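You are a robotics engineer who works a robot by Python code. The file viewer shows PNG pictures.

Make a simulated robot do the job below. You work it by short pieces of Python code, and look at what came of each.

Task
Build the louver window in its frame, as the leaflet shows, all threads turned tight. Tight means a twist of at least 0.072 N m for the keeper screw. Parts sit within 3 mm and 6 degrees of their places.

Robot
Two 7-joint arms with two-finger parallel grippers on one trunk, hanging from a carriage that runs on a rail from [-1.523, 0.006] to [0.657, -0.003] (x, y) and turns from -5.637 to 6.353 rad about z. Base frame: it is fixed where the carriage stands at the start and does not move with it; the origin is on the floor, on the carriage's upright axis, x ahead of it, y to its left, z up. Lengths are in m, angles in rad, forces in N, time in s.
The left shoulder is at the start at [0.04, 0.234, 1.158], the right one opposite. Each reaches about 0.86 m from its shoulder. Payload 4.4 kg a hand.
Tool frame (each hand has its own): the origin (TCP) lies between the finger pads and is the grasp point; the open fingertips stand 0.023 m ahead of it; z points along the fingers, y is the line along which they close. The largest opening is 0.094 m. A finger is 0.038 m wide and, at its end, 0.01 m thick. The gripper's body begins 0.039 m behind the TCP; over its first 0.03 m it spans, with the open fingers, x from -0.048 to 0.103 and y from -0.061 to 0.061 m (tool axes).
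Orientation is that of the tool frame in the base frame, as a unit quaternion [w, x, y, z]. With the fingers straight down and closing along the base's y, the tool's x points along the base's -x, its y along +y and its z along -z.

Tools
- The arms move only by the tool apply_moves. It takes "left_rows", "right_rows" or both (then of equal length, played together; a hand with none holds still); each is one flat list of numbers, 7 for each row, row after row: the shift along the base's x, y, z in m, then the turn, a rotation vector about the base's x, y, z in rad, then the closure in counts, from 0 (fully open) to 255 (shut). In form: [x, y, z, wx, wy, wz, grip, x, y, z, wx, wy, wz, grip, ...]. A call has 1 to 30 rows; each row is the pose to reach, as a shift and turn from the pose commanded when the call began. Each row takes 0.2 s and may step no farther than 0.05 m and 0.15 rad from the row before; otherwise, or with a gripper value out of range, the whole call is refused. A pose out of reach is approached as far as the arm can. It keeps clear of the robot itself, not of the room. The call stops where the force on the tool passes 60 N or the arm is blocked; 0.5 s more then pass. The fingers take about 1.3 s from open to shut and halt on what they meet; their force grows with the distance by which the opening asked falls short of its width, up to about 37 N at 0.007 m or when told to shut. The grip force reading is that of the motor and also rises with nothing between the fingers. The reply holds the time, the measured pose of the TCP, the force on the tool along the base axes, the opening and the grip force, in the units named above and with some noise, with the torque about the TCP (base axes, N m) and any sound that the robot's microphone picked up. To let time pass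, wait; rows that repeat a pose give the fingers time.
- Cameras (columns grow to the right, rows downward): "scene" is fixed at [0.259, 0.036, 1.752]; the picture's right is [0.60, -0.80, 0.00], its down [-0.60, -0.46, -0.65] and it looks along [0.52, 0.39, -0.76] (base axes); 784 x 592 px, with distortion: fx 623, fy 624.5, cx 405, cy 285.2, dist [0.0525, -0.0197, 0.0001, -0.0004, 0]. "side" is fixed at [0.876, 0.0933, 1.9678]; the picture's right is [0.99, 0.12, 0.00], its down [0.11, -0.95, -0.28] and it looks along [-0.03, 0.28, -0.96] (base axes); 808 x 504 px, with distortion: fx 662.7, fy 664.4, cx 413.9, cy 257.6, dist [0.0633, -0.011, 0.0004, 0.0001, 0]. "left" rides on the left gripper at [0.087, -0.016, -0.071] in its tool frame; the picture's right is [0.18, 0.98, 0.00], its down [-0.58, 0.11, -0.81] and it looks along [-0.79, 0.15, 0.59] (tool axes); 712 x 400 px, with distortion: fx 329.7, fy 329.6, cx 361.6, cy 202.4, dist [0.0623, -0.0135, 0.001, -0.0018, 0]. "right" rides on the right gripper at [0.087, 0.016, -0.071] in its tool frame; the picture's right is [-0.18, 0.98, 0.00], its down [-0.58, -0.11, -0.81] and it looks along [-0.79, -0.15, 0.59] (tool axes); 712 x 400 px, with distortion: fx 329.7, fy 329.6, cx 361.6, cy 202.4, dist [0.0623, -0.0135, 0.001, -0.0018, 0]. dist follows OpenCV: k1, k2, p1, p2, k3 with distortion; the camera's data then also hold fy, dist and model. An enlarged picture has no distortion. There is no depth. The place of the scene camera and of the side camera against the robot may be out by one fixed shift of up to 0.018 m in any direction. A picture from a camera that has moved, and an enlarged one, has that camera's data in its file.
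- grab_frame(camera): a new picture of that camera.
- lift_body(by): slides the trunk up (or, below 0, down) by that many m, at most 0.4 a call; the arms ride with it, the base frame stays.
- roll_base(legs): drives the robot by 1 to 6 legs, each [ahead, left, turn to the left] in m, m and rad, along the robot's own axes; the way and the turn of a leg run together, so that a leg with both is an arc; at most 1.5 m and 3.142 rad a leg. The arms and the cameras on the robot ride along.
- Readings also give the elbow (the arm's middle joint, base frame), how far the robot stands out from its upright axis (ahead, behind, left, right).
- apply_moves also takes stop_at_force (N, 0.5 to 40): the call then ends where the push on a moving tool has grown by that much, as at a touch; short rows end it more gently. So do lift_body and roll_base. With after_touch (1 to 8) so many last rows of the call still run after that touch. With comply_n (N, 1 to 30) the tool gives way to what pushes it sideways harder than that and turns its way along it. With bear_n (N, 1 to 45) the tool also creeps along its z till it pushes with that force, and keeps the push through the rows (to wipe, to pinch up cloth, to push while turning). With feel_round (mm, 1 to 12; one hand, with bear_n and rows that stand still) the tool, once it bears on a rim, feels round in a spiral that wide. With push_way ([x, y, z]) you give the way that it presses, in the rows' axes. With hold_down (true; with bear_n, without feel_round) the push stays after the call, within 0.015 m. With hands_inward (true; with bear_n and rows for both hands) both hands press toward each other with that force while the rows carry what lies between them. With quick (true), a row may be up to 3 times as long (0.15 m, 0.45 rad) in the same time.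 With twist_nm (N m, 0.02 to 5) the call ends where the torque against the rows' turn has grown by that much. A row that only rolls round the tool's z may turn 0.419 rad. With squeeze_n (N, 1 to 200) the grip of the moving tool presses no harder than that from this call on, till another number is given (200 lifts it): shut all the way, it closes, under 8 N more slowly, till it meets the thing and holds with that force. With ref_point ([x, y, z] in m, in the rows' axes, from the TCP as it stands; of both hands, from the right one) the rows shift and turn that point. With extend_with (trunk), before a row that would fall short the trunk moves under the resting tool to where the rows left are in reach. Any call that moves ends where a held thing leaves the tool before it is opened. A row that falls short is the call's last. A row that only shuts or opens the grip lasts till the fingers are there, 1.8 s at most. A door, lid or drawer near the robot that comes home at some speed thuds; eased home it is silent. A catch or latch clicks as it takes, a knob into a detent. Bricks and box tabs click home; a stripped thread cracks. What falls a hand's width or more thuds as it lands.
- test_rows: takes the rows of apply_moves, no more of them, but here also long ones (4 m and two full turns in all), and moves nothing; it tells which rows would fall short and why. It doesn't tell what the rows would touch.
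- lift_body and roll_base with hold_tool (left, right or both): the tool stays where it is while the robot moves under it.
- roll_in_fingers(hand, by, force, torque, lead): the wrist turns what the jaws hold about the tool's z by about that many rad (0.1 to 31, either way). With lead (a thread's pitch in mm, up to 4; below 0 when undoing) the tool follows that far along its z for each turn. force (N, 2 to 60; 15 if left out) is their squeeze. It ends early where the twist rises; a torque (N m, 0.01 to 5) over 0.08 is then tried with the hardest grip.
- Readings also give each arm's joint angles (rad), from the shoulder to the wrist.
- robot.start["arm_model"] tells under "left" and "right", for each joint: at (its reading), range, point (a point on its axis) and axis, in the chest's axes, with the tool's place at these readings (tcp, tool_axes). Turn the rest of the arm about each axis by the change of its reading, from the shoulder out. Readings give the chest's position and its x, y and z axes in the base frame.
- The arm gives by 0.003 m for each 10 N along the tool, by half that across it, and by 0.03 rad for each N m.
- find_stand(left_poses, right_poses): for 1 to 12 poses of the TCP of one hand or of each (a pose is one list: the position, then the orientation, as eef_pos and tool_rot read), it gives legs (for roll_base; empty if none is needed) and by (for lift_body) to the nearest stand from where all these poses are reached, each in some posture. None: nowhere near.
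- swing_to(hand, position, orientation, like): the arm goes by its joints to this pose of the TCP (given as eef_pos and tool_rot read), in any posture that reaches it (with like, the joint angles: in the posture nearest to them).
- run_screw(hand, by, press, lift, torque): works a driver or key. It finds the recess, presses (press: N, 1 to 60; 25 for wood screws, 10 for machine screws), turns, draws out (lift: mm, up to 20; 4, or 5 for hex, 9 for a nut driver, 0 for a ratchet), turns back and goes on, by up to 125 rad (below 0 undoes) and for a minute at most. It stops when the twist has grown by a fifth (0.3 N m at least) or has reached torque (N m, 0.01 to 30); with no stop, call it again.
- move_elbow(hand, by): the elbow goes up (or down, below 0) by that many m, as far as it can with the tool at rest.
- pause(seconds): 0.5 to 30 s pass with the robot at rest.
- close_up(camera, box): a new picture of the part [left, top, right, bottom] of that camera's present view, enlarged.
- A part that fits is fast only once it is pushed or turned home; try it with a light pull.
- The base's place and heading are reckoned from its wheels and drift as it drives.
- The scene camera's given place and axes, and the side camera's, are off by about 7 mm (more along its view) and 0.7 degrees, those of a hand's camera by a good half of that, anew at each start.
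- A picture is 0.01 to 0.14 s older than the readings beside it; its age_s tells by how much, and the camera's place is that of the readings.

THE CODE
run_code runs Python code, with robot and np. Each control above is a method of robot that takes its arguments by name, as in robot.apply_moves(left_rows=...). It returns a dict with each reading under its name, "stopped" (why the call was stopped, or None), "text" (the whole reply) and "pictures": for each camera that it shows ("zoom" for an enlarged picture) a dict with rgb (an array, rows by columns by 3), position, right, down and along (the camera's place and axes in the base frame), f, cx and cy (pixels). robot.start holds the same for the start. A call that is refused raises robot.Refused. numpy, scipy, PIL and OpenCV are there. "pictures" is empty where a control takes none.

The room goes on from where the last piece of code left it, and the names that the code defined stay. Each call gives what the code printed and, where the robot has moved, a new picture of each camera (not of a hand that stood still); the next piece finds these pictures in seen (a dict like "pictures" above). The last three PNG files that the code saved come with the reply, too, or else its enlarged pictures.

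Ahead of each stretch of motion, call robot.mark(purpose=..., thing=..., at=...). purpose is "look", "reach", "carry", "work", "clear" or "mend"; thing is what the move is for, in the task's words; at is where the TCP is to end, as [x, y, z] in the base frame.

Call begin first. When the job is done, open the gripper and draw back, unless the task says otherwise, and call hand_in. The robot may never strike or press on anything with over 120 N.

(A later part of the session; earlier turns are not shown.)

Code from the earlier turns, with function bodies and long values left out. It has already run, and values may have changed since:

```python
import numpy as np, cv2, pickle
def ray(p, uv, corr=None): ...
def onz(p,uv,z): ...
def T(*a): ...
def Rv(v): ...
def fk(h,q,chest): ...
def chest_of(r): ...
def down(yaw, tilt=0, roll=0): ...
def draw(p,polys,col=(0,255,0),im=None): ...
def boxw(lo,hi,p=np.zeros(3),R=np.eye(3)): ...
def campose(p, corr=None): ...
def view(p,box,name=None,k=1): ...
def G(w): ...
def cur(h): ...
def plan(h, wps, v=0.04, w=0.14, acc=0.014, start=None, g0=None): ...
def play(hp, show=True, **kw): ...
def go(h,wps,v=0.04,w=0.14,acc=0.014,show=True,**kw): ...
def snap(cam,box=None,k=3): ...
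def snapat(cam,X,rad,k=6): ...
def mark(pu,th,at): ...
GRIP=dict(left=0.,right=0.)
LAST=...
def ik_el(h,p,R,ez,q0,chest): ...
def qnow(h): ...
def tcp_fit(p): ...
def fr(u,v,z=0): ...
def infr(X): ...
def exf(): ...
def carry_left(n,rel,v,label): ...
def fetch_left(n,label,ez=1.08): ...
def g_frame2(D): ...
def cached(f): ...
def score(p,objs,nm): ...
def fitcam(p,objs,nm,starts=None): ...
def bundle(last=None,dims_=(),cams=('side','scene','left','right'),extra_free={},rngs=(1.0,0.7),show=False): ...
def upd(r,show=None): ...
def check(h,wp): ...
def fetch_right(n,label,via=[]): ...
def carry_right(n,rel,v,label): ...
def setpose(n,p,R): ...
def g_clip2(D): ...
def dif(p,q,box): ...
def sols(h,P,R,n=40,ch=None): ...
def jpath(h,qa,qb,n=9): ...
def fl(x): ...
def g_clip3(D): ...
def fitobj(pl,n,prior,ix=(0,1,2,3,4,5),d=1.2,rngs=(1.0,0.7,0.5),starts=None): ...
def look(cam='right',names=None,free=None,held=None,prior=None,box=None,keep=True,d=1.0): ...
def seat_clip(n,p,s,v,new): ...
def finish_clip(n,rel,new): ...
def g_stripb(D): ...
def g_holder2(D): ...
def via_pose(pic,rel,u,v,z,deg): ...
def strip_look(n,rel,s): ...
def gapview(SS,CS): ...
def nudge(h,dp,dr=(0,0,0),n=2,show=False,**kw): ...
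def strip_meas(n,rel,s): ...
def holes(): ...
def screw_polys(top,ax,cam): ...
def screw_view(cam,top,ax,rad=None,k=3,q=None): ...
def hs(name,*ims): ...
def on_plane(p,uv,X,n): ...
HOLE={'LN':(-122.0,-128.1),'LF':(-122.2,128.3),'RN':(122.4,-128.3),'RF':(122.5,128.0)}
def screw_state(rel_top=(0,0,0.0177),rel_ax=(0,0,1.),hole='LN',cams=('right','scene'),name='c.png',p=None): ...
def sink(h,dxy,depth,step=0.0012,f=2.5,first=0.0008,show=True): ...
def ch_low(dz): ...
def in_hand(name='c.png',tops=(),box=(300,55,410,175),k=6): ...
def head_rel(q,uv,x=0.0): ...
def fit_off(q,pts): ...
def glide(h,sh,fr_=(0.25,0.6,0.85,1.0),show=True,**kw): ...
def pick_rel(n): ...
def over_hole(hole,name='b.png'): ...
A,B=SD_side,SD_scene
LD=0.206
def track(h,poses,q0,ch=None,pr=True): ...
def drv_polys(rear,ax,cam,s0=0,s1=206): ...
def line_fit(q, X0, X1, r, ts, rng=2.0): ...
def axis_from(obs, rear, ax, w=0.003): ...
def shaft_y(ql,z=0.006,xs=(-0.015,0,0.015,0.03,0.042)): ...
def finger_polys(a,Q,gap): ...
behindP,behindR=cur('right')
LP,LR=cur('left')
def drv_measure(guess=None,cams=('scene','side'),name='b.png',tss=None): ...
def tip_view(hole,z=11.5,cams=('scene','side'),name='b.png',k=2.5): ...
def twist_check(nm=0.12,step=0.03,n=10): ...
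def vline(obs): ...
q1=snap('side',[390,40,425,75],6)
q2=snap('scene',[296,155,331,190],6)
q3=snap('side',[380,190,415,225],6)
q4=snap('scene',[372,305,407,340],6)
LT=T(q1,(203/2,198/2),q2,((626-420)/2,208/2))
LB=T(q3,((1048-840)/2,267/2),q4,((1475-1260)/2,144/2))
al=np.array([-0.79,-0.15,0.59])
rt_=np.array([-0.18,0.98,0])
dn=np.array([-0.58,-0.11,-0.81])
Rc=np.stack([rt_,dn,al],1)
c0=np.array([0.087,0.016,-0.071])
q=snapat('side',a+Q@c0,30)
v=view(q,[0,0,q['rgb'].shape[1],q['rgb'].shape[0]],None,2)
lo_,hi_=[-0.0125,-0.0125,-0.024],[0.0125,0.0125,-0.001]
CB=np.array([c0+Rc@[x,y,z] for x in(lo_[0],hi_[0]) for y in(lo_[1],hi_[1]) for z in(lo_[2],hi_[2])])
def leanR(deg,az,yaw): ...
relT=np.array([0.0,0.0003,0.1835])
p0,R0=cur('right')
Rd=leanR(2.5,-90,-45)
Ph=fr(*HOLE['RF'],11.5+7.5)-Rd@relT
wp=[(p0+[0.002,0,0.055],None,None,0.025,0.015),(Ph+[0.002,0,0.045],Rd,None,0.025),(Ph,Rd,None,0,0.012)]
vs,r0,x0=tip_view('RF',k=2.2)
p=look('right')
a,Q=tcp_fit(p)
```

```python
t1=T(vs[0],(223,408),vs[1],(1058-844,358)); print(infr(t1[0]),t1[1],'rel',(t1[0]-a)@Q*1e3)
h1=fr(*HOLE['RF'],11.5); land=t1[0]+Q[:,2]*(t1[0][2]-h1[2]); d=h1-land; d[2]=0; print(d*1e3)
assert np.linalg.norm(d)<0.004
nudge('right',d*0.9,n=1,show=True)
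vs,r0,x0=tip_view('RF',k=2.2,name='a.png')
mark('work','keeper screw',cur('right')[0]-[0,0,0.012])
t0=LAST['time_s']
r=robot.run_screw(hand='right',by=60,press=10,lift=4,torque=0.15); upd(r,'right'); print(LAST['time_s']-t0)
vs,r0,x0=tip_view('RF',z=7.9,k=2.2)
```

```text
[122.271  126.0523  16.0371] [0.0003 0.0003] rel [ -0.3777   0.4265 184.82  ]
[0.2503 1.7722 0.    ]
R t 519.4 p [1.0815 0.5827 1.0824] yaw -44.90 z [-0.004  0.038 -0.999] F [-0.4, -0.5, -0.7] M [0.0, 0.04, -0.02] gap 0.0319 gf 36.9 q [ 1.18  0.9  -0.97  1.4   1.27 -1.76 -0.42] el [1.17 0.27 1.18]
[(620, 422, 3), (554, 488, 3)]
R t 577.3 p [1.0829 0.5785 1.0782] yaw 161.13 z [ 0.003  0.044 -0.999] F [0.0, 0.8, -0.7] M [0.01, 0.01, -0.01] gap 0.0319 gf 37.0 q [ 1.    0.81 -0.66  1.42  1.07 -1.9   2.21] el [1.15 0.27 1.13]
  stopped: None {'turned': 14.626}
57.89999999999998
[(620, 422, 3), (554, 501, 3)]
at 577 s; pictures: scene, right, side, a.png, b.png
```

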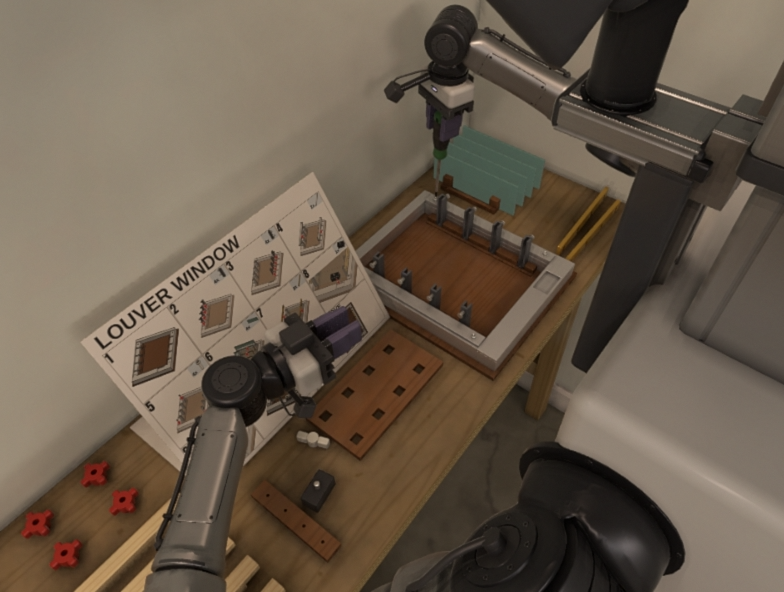

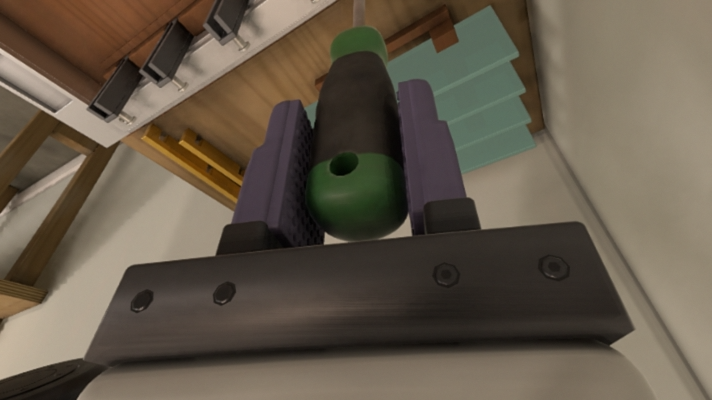

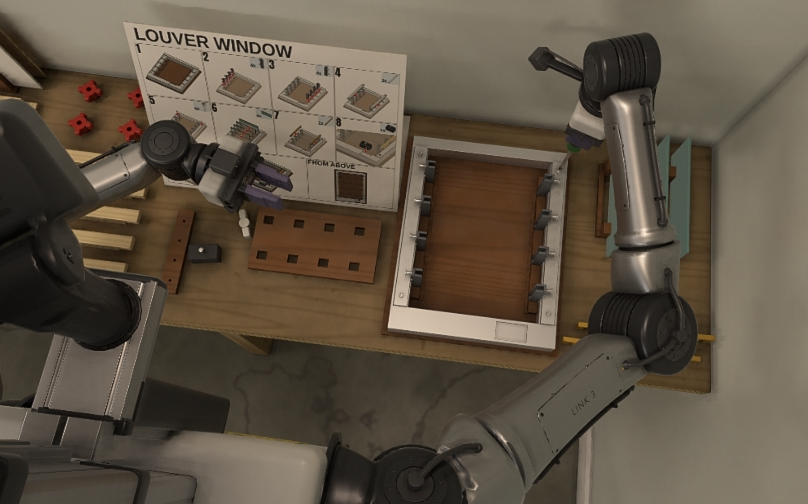

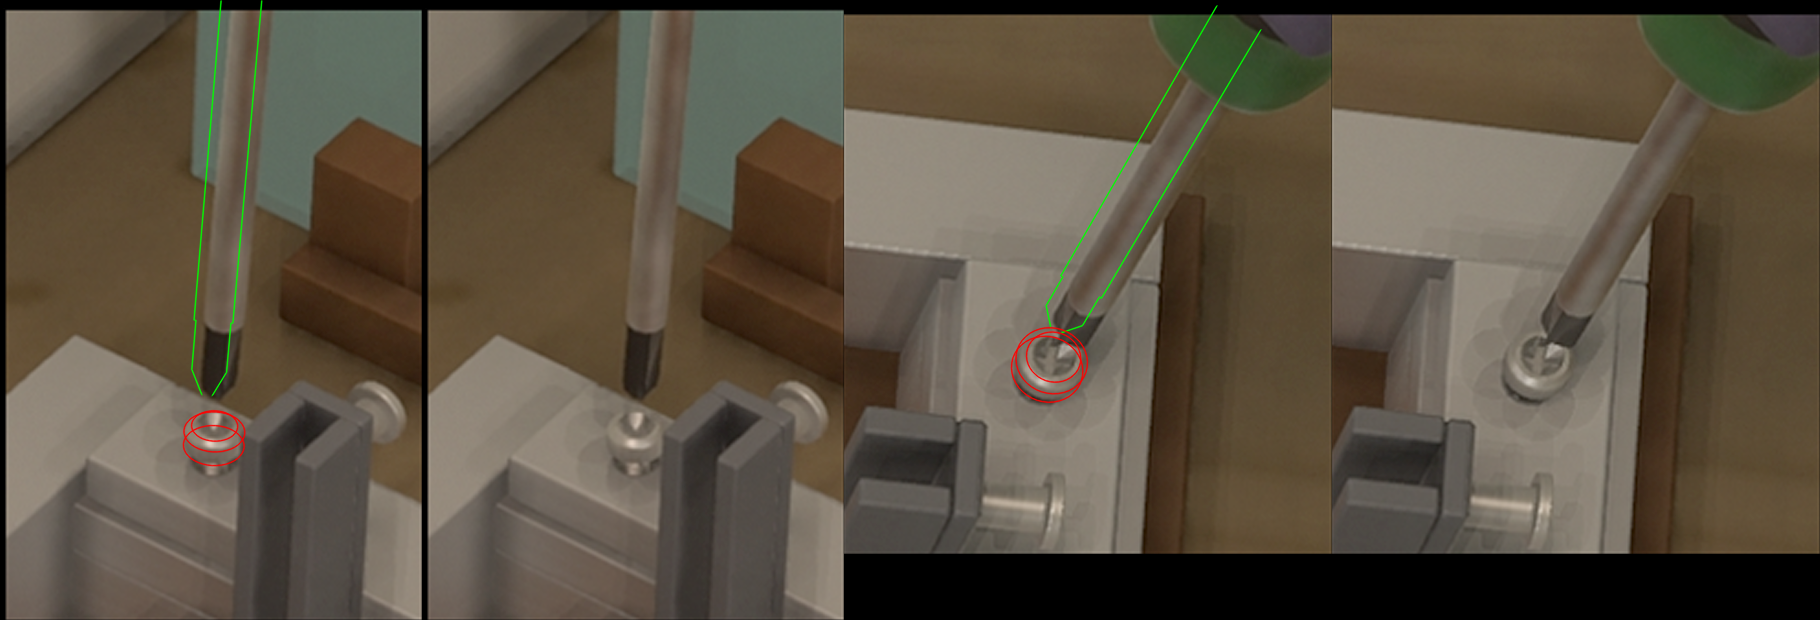

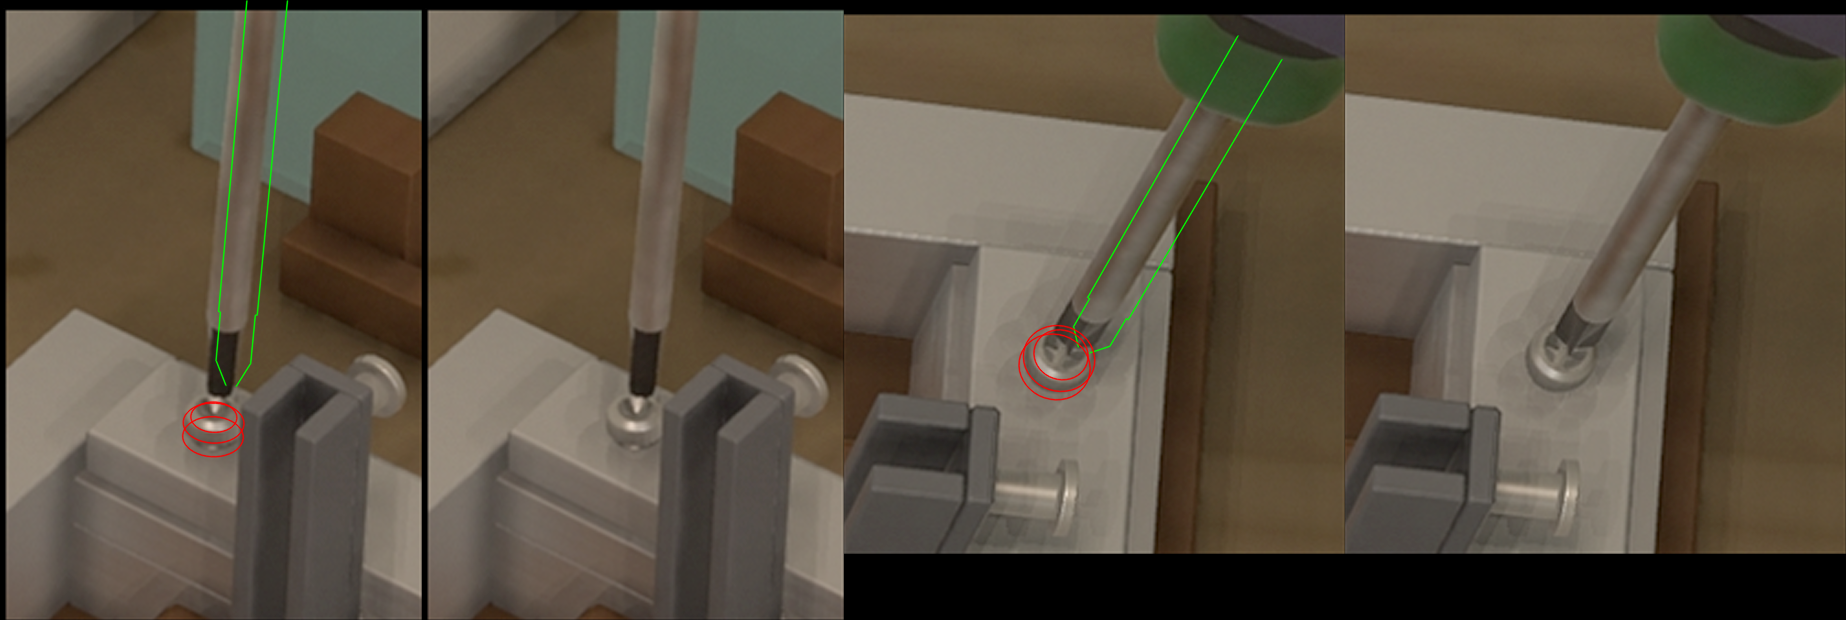

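```python
t0=LAST['time_s']
r=robot.run_screw(hand='right',by=60,press=10,lift=4,torque=0.15); upd(r,'right'); print(LAST['time_s']-t0)
vs,r0,x0=tip_view('RF',z=7.9,k=2.2)
```

```text
R t 624.0 p [1.081  0.5804 1.0707] yaw -15.26 z [-0.008  0.045 -0.999] F [-0.4, 0.8, -0.7] M [0.05, -0.03, -0.02] gap 0.0319 gf 36.7 q [ 1.19  0.92 -1.03  1.41  1.29 -1.71 -0.92] el [1.18 0.26 1.18]
  stopped: the twist has grown {'turned': 12.811}
46.700000000000045
[(620, 422, 3), (554, 501, 3)]
at 624 s; pictures: scene, right, left, side, b.png
```

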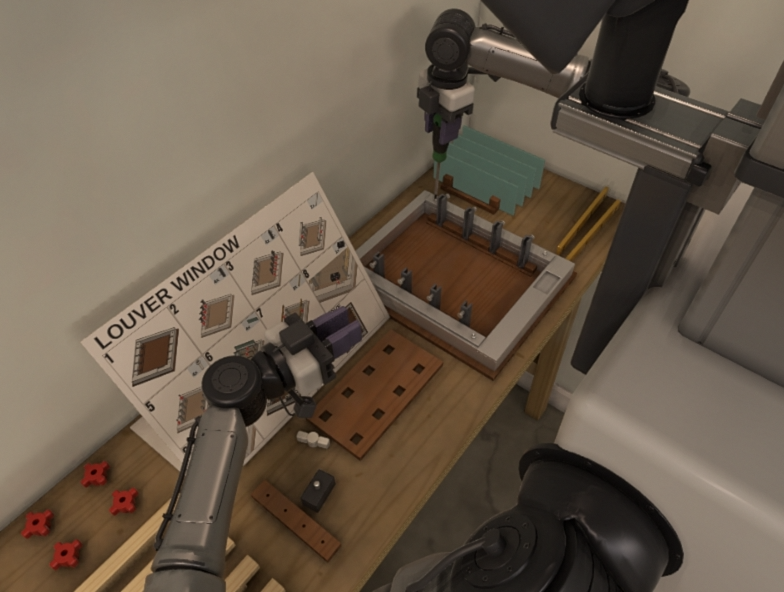

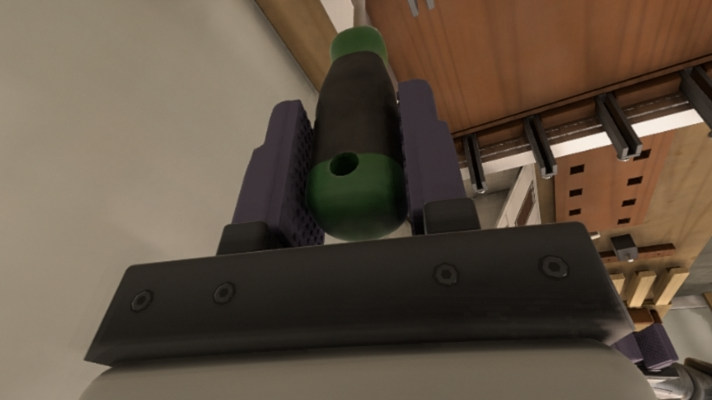

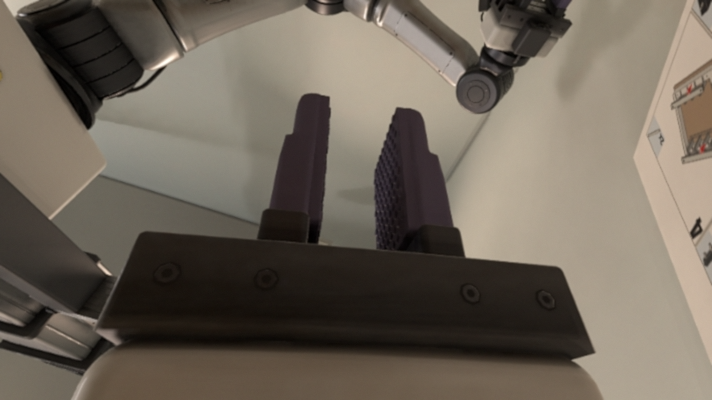

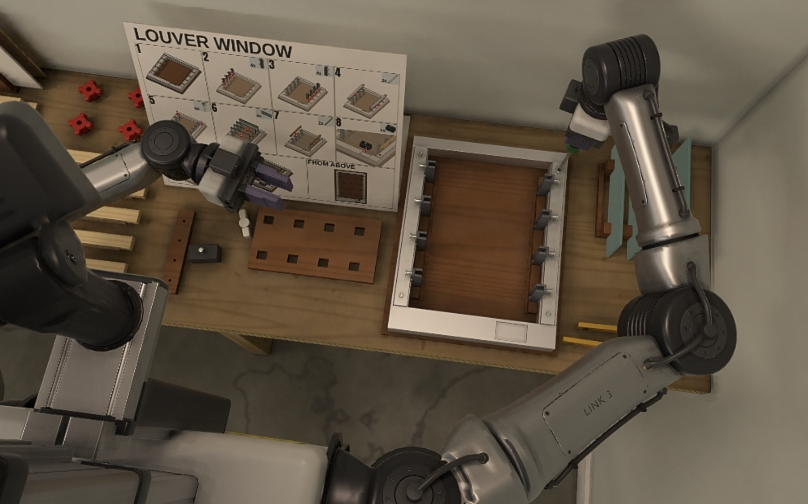

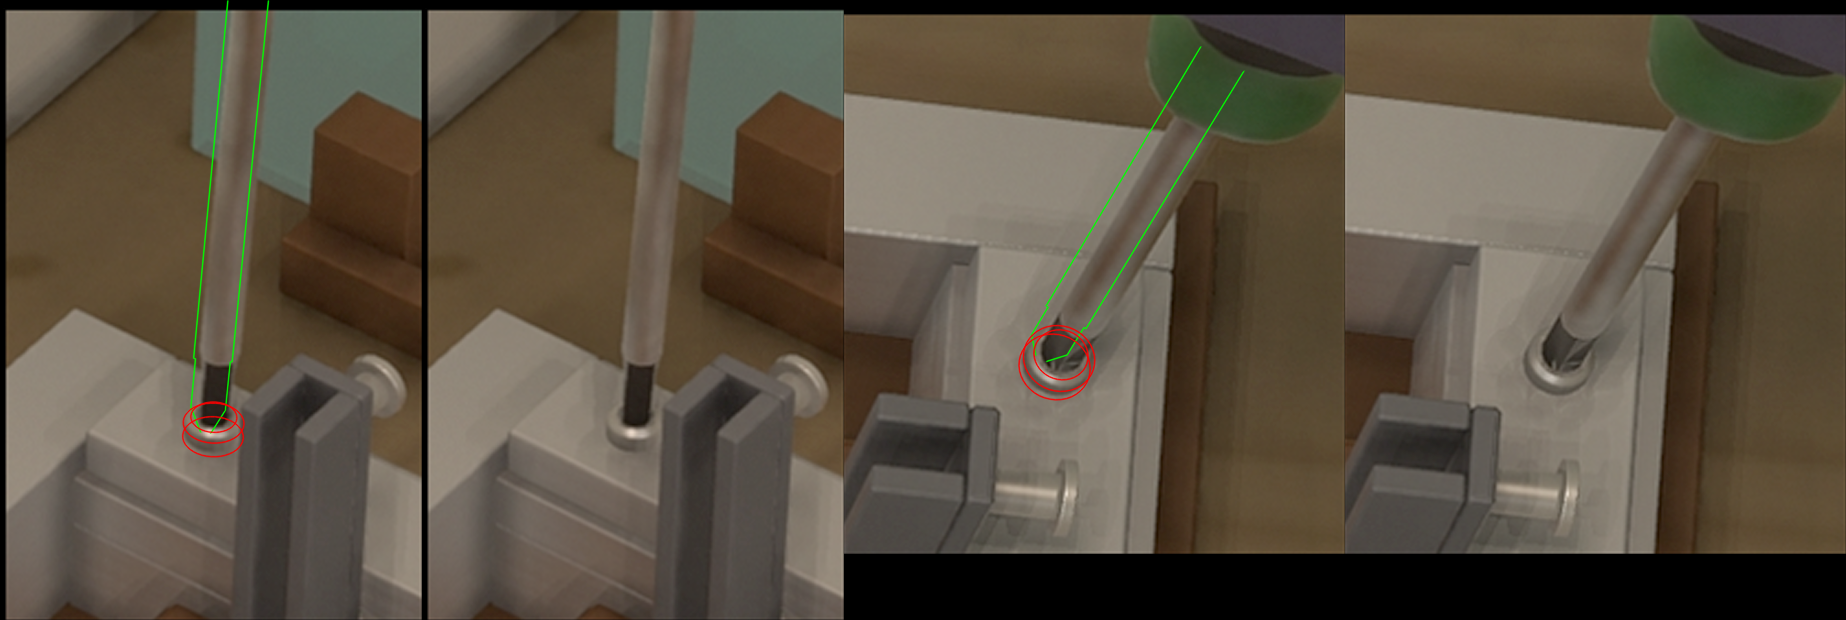

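```python
relT=np.array([-0.0002,0.0004,0.1842]); RELD=(np.array([0,0,-0.022]),(relT-np.array([0,0,-0.022]))/0.206)
p0,R0=cur('right')
Rd=leanR(3.9,-80,-25); print(Rd[:,2]); Ph=fr(*HOLE['LF'],11.5+7.5)-Rd@relT
wp=[(p0-R0[:,2]*0.028,None,None,0.015,0.012),(Ph-Rd[:,2]*0.016,Rd,None,0.012),(Ph,Rd,None,0,0.01)]
check('right',wp)
mark('carry','screwdriver',Ph)
go('right',wp)
vs,r0,x0=tip_view('LF',k=2.2)
p=look('right'); a,Q=tcp_fit(p); print('tip by hand fit',infr(a+Q@relT),Q[:,2])
```

```text
[-0.0118  0.067  -0.9977]
R t 626.7 p [0.8397 0.5787 1.0837] yaw -24.79 z [-0.008  0.067 -0.998] F [-0.1, 0.8, 0.2] M [0.0, 0.06, -0.01] gap 0.0319 gf 36.9 q [ 1.26  0.56 -1.14  1.58  1.26 -1.78 -0.24] el [1.07 0.35 1.17]
[(633, 448, 3), (567, 422, 3)]
score 52 24 [] tcp err mm [ 0.3  0.2 -0.3] [-2.1  2.8 -0.6]
tip by hand fit [-121.5415  128.7777   18.5653] [-0.0105  0.0651 -0.9978]
at 627 s; pictures: scene, right, side, b.png
```

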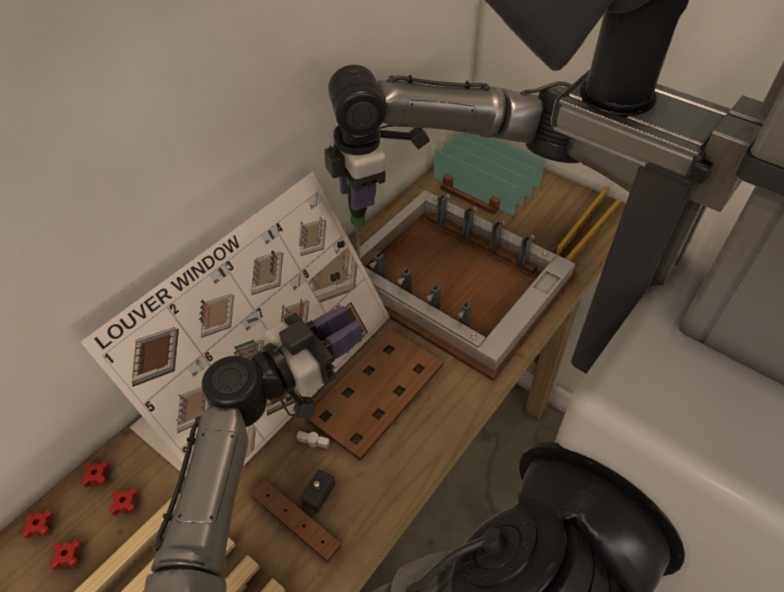

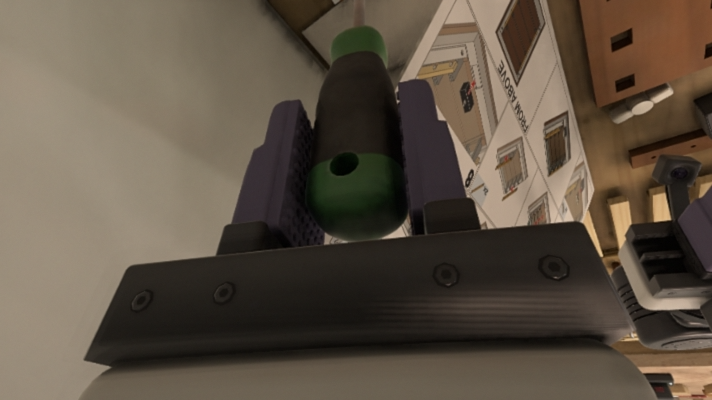

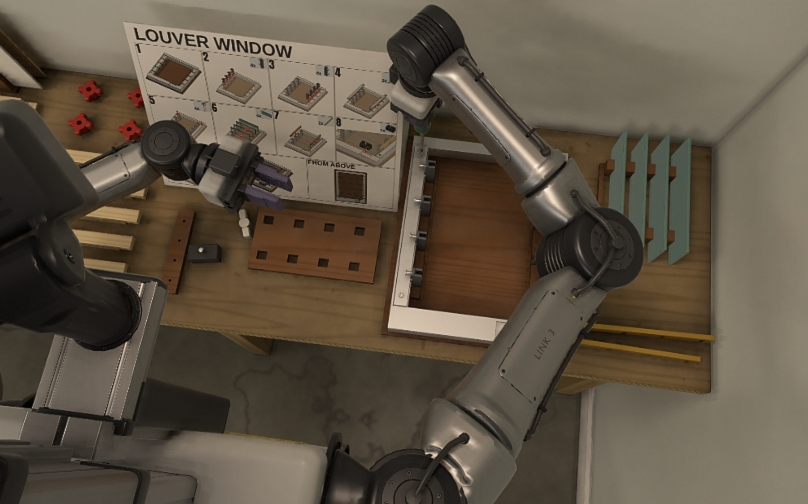

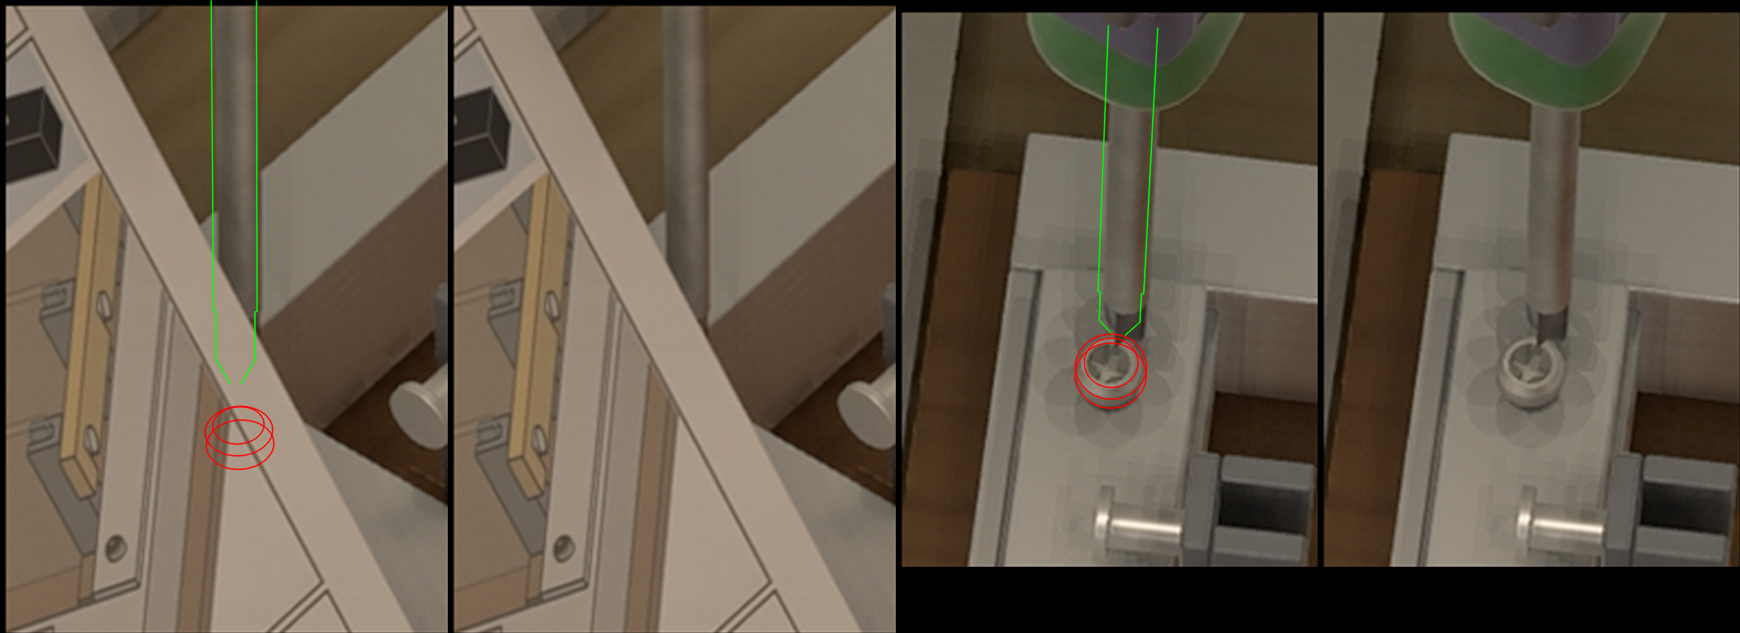

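```python
t1=onz(vs[1],(1118-896,347),(a+Q@relT)[2]); h1=fr(*HOLE['LF'],11.5); land=t1+Q[:,2]*(t1[2]-h1[2]); d=h1-land; d[2]=0; print(infr(t1),d*1e3)
assert np.linalg.norm(d)<0.003
if np.linalg.norm(d)>0.0012: nudge('right',d*0.75,n=1,show=True)
mark('work','keeper screw',cur('right')[0]-[0,0,0.012])
t0=LAST['time_s']
r=robot.run_screw(hand='right',by=60,press=10,lift=4,torque=0.15); upd(r,'right'); print(LAST['time_s']-t0)
vs,r0,x0=tip_view('LF',z=7.9,k=2.2)
```

```text
[-121.2025  127.3349   18.5653] [-0.9183  0.5105  0.    ]
R t 693.1 p [0.8398 0.5774 1.0776] yaw -171.05 z [-0.005  0.062 -0.998] F [-1.2, -0.6, -0.6] M [-0.02, -0.03, 0.01] gap 0.0316 gf 37.1 q [ 1.12  0.5  -0.92  1.59  1.1  -1.92  2.25] el [1.05 0.34 1.13]
  stopped: None {'turned': 13.02}
66.39999999999998
[(620, 448, 3), (554, 422, 3)]
at 693 s; pictures: scene, right, side, b.png
```

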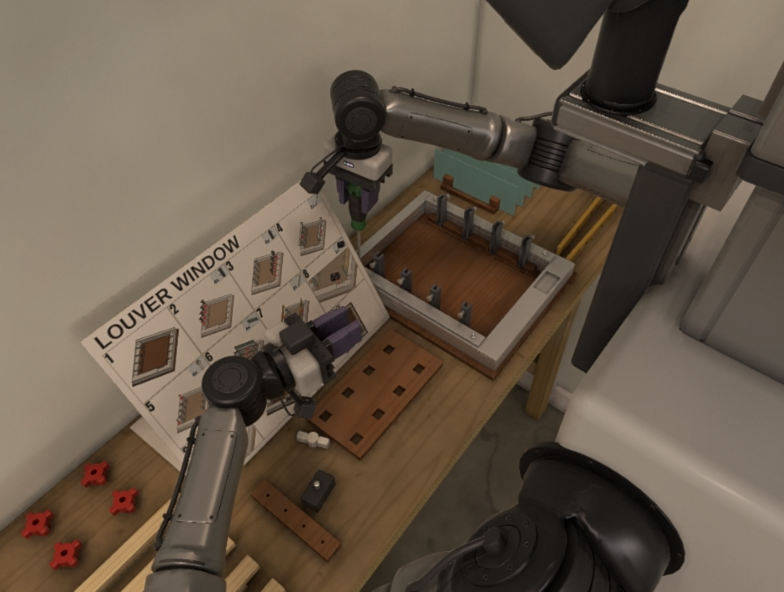

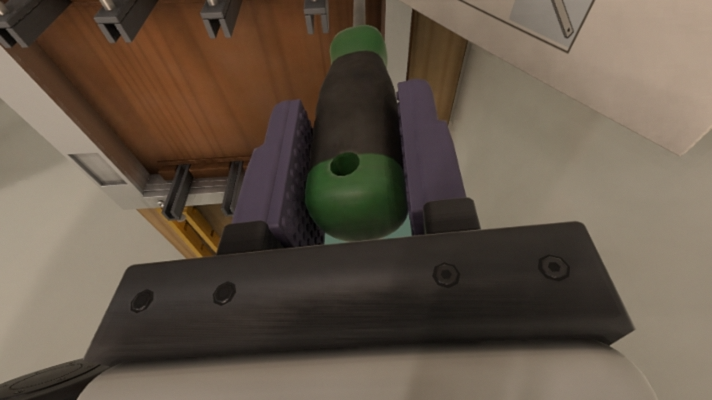

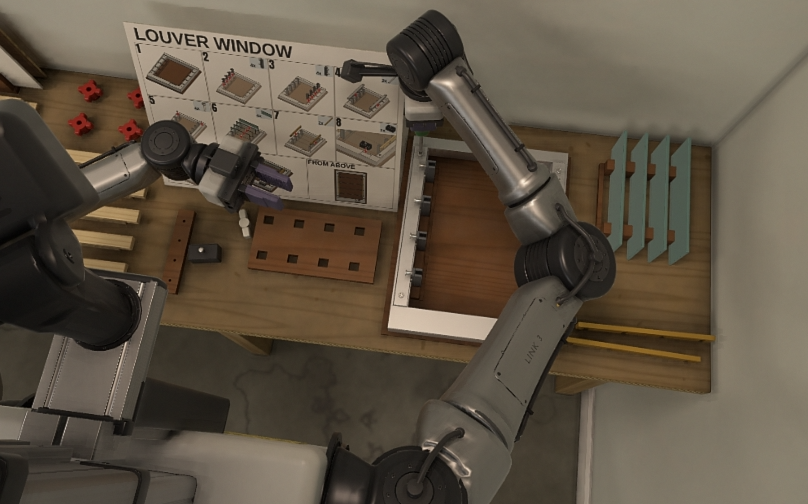

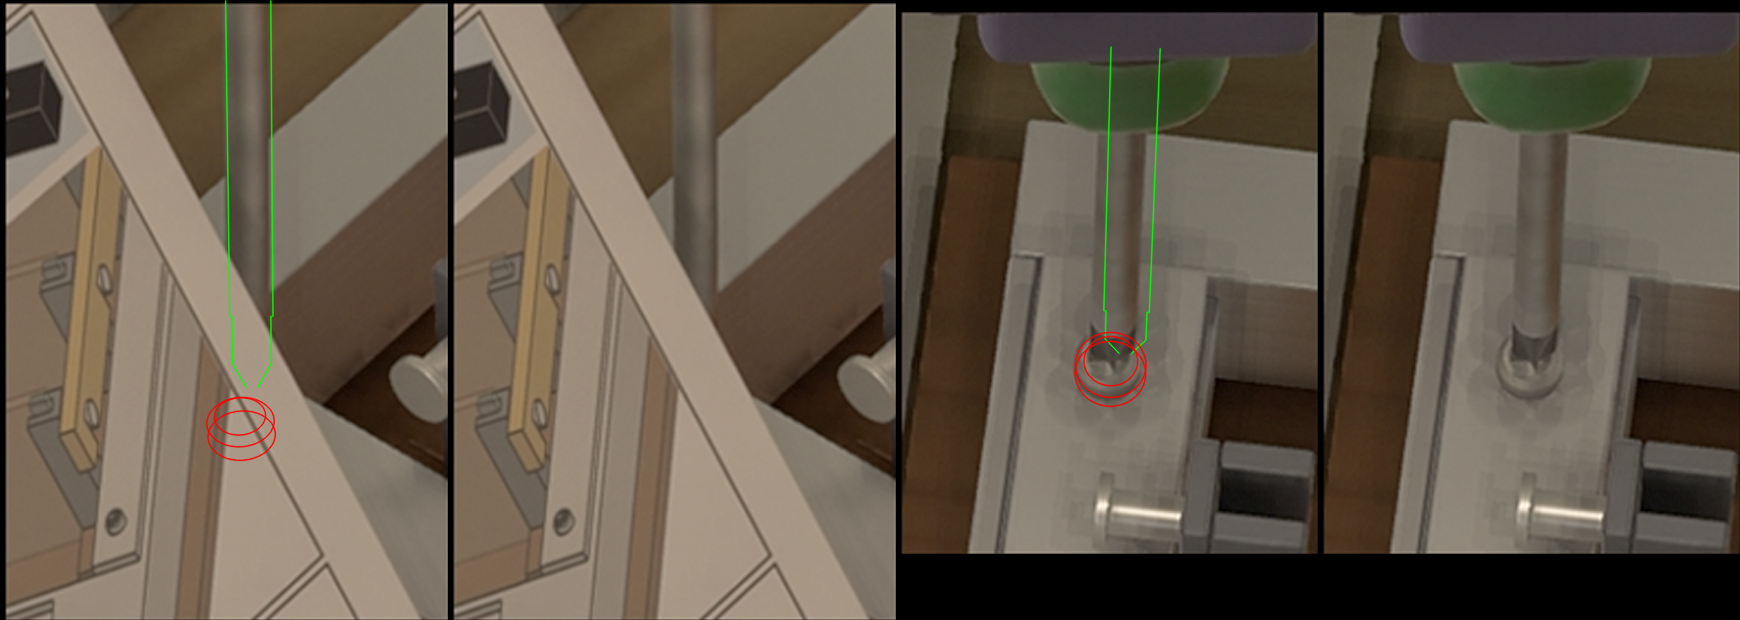

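```python
t0=LAST['time_s']
r=robot.run_screw(hand='right',by=60,press=10,lift=4,torque=0.15); upd(r,'right'); print(LAST['time_s']-t0)
vs,r0,x0=tip_view('LF',z=7.9,k=2.2)
```

```text
R t 733.7 p [0.8402 0.5766 1.07  ] yaw -109.95 z [-0.006  0.079 -0.997] F [-0.7, 0.4, -0.4] M [0.03, 0.12, -0.01] gap 0.0315 gf 37.2 q [ 1.24  0.57 -1.13  1.6   1.23 -1.77  1.24] el [1.07 0.35 1.16]
  stopped: the twist has grown {'turned': 11.851}
40.60000000000002
[(620, 448, 3), (554, 422, 3)]
at 734 s; pictures: scene, right, left, side, b.png
```

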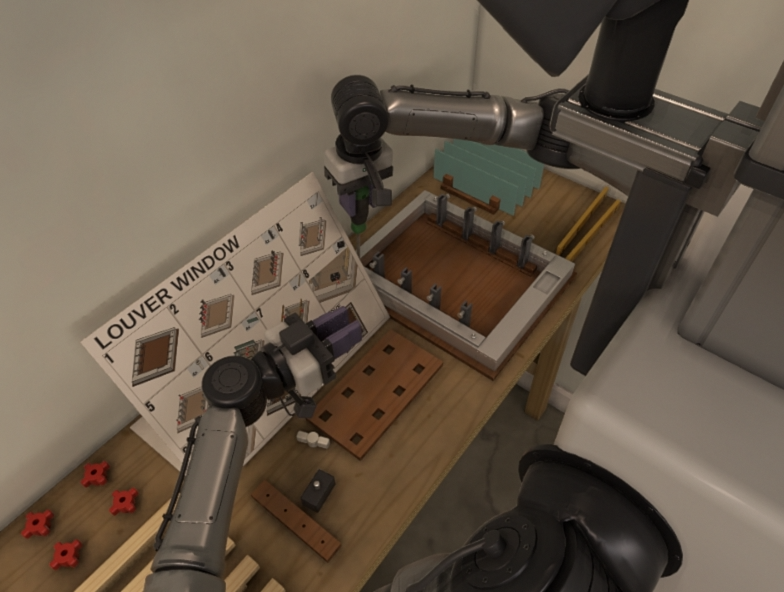

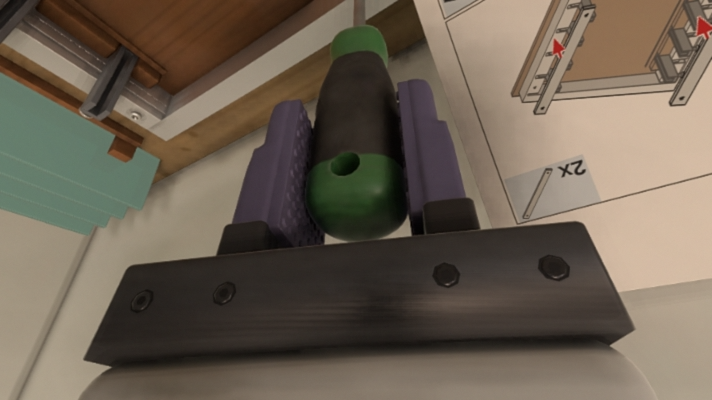

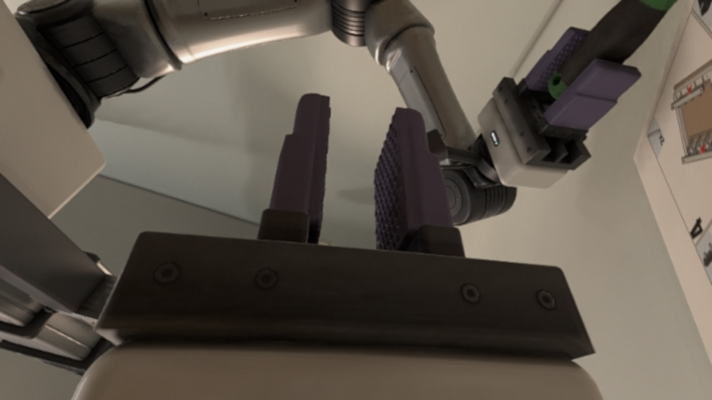

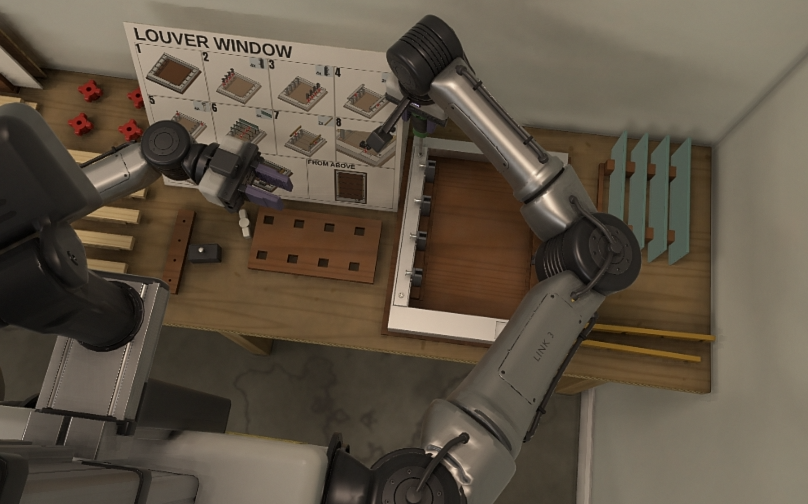

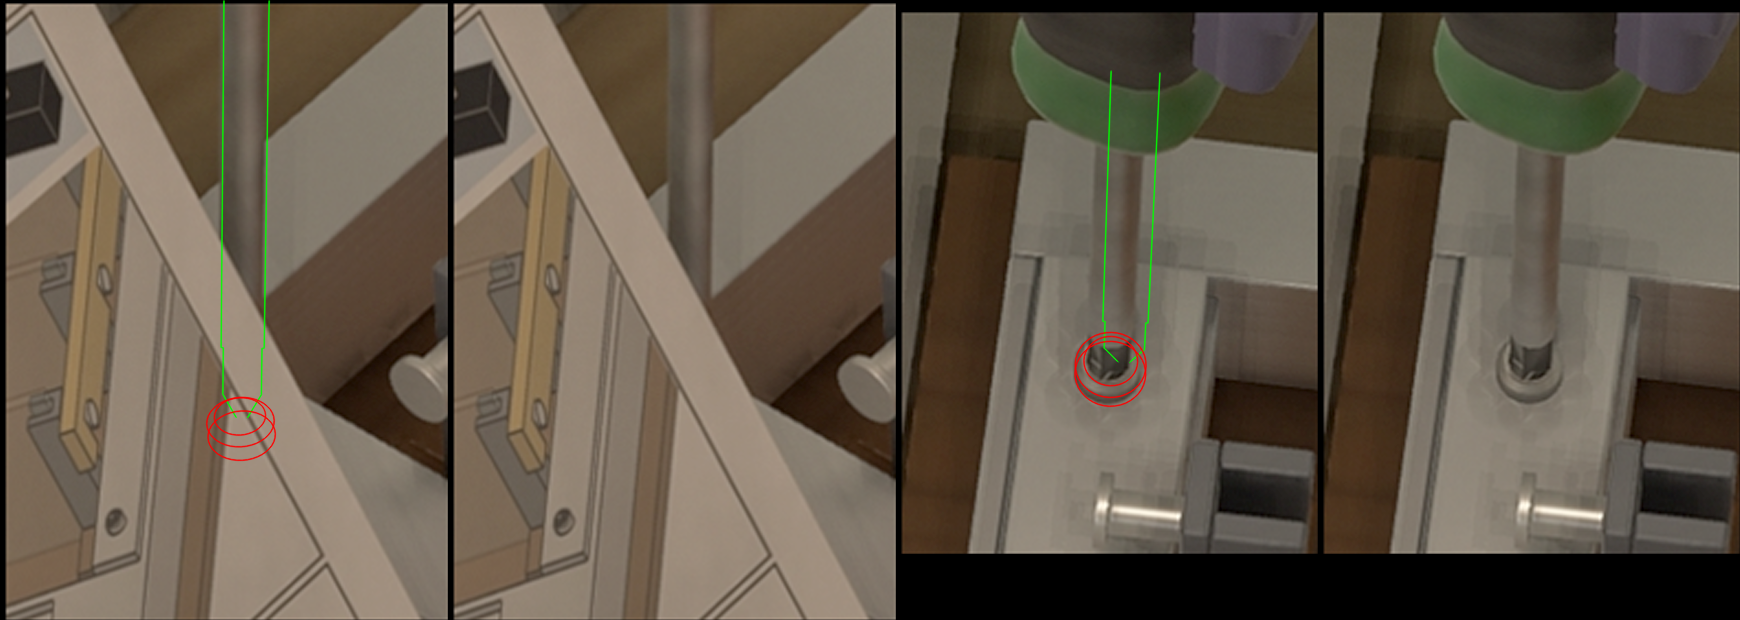

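```python
r=twist_check(nm=0.13,n=14)
vs,r0,x0=tip_view('LF',z=7.9,k=2.2,cams=('side',))
```

```text
R t 735.5 p [0.837  0.5773 1.0712] yaw -113.82 z [ 0.001  0.075 -0.997] F [0.3, 1.2, -0.3] M [0.05, -0.06, 0.01] gap 0.0315 gf 36.9 q [ 1.23  0.56 -1.13  1.59  1.22 -1.78  1.31] el [1.07 0.35 1.16]
  stopped: stopped in row 7 (right hand): the torque grew by the amount asked {}
rolled 0.06743678853853625
[(554, 422, 3)]
at 736 s; pictures: scene, right, side, b.png
```

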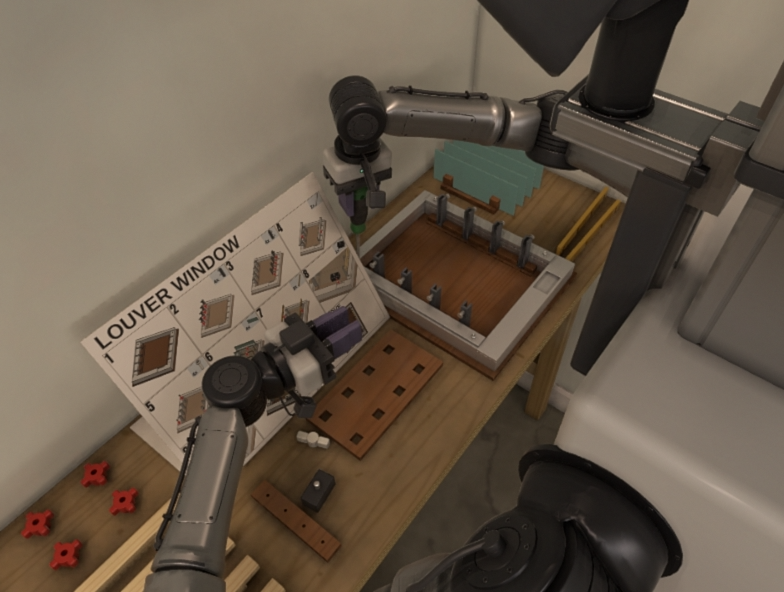

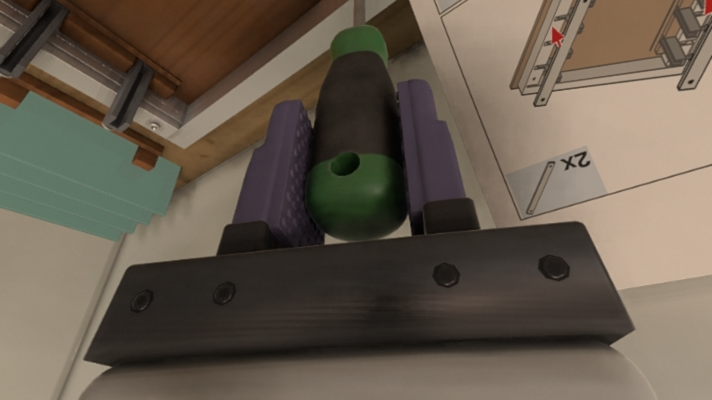

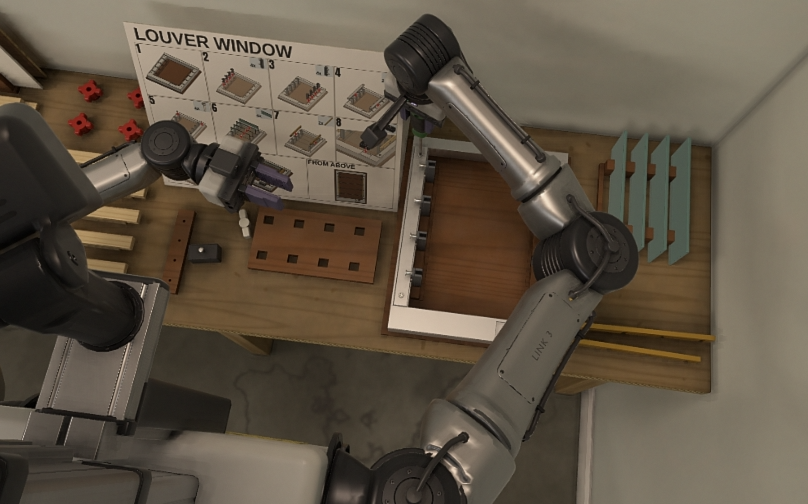

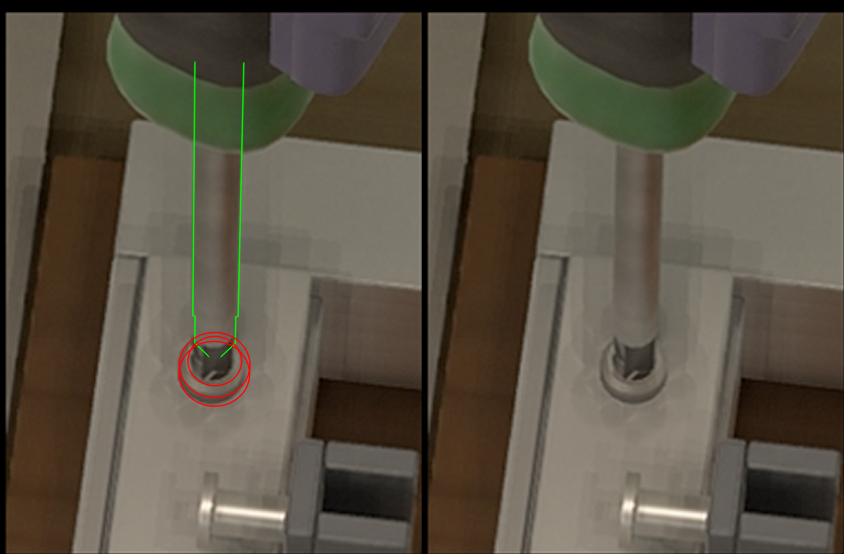

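```python
p0,R0=cur('right')
wpR=[(p0-R0[:,2]*0.07+[0.003,0,0],None,None,0.03,0.015),((0.84,0.51,1.147),down(-70),None,0.04),(behindP,behindR,None)]
check('right',wpR)
psR=plan('right',wpR); print([(a+Q@relT).round(3) for a,Q,g in psR][::2])
psL=plan('left',[(LP-LR[:,2]*0.045,LR,None)],v=0.02)
psL=[(cur('left')[0],cur('left')[1],GRIP['left'])]*(len(psR)-len(psL))+psL
mark('carry','screwdriver',behindP)
play({'right':psR,'left':psL})
qs_,ob,r0,x0=drv_measure()
ql=snap('left',[250,0,470,262]); aL,QL=tcp_fit(ql)
o=line_fit(ql,r0,r0+x0*LD,0.003,np.linspace(0.6,0.8,5),5); print([round(float(x[2]),2) for x in o]); print('shaft in tool',((r0+x0*0.13-aL)@QL*1e3).round(1))
hs('b.png',*[draw(q,drv_polys(r0,x0,campose(q)[1])) for q in qs_],draw(ql,drv_polys(r0,x0,campose(ql)[1])))
```

```text
[array([0.837, 0.591, 0.898]), array([0.839, 0.588, 0.927]), array([0.839, 0.578, 0.951]), array([0.839, 0.562, 0.958]), array([0.838, 0.536, 0.961]), array([0.833, 0.508, 0.962]), array([0.82 , 0.483, 0.962]), array([0.802, 0.457, 0.962]), array([0.785, 0.432, 0.961]), array([0.777, 0.42 , 0.961])]
R t 739.8 p [0.7801 0.4228 1.145 ] yaw -15.29 z [-0.    -0.016 -1.   ] F [1.1, -0.3, -1.0] M [-0.01, 0.01, 0.01] gap 0.0315 gf 37.4 q [ 1.55  0.64 -1.39  2.08  1.66 -1.73  0.12] el [1.09 0.35 1.25]
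L t 739.8 p [0.7304 0.4336 1.0369] yaw -123.96 z [ 0.967 -0.255 -0.001] F [-0.3, 0.2, 0.7] M [0.0, -0.02, -0.01] gap 0.022 gf 0.1 q [ 0.84  0.45 -1.2   1.71  2.4  -0.71 -1.44] el [0.29 0.31 1.03]
scene [(-0.7, 2.8), (-0.7, 3.3), (-0.7, 3.3), (-0.9, 3.4), (-0.8, 3.7), (-2.4, 2.3)]
side [(1.3, 0.9), (-1.1, 3.1), (-1.1, 3.4), (-1.2, 3.4), (-1.3, 2.7), (-1.3, 2.5)]
[-0.25, -0.25, -0.25, -0.25, -0.38]
shaft in tool [ 1.1 -0.7 52. ]
at 740 s; pictures: scene, right, left, side, b.png
```

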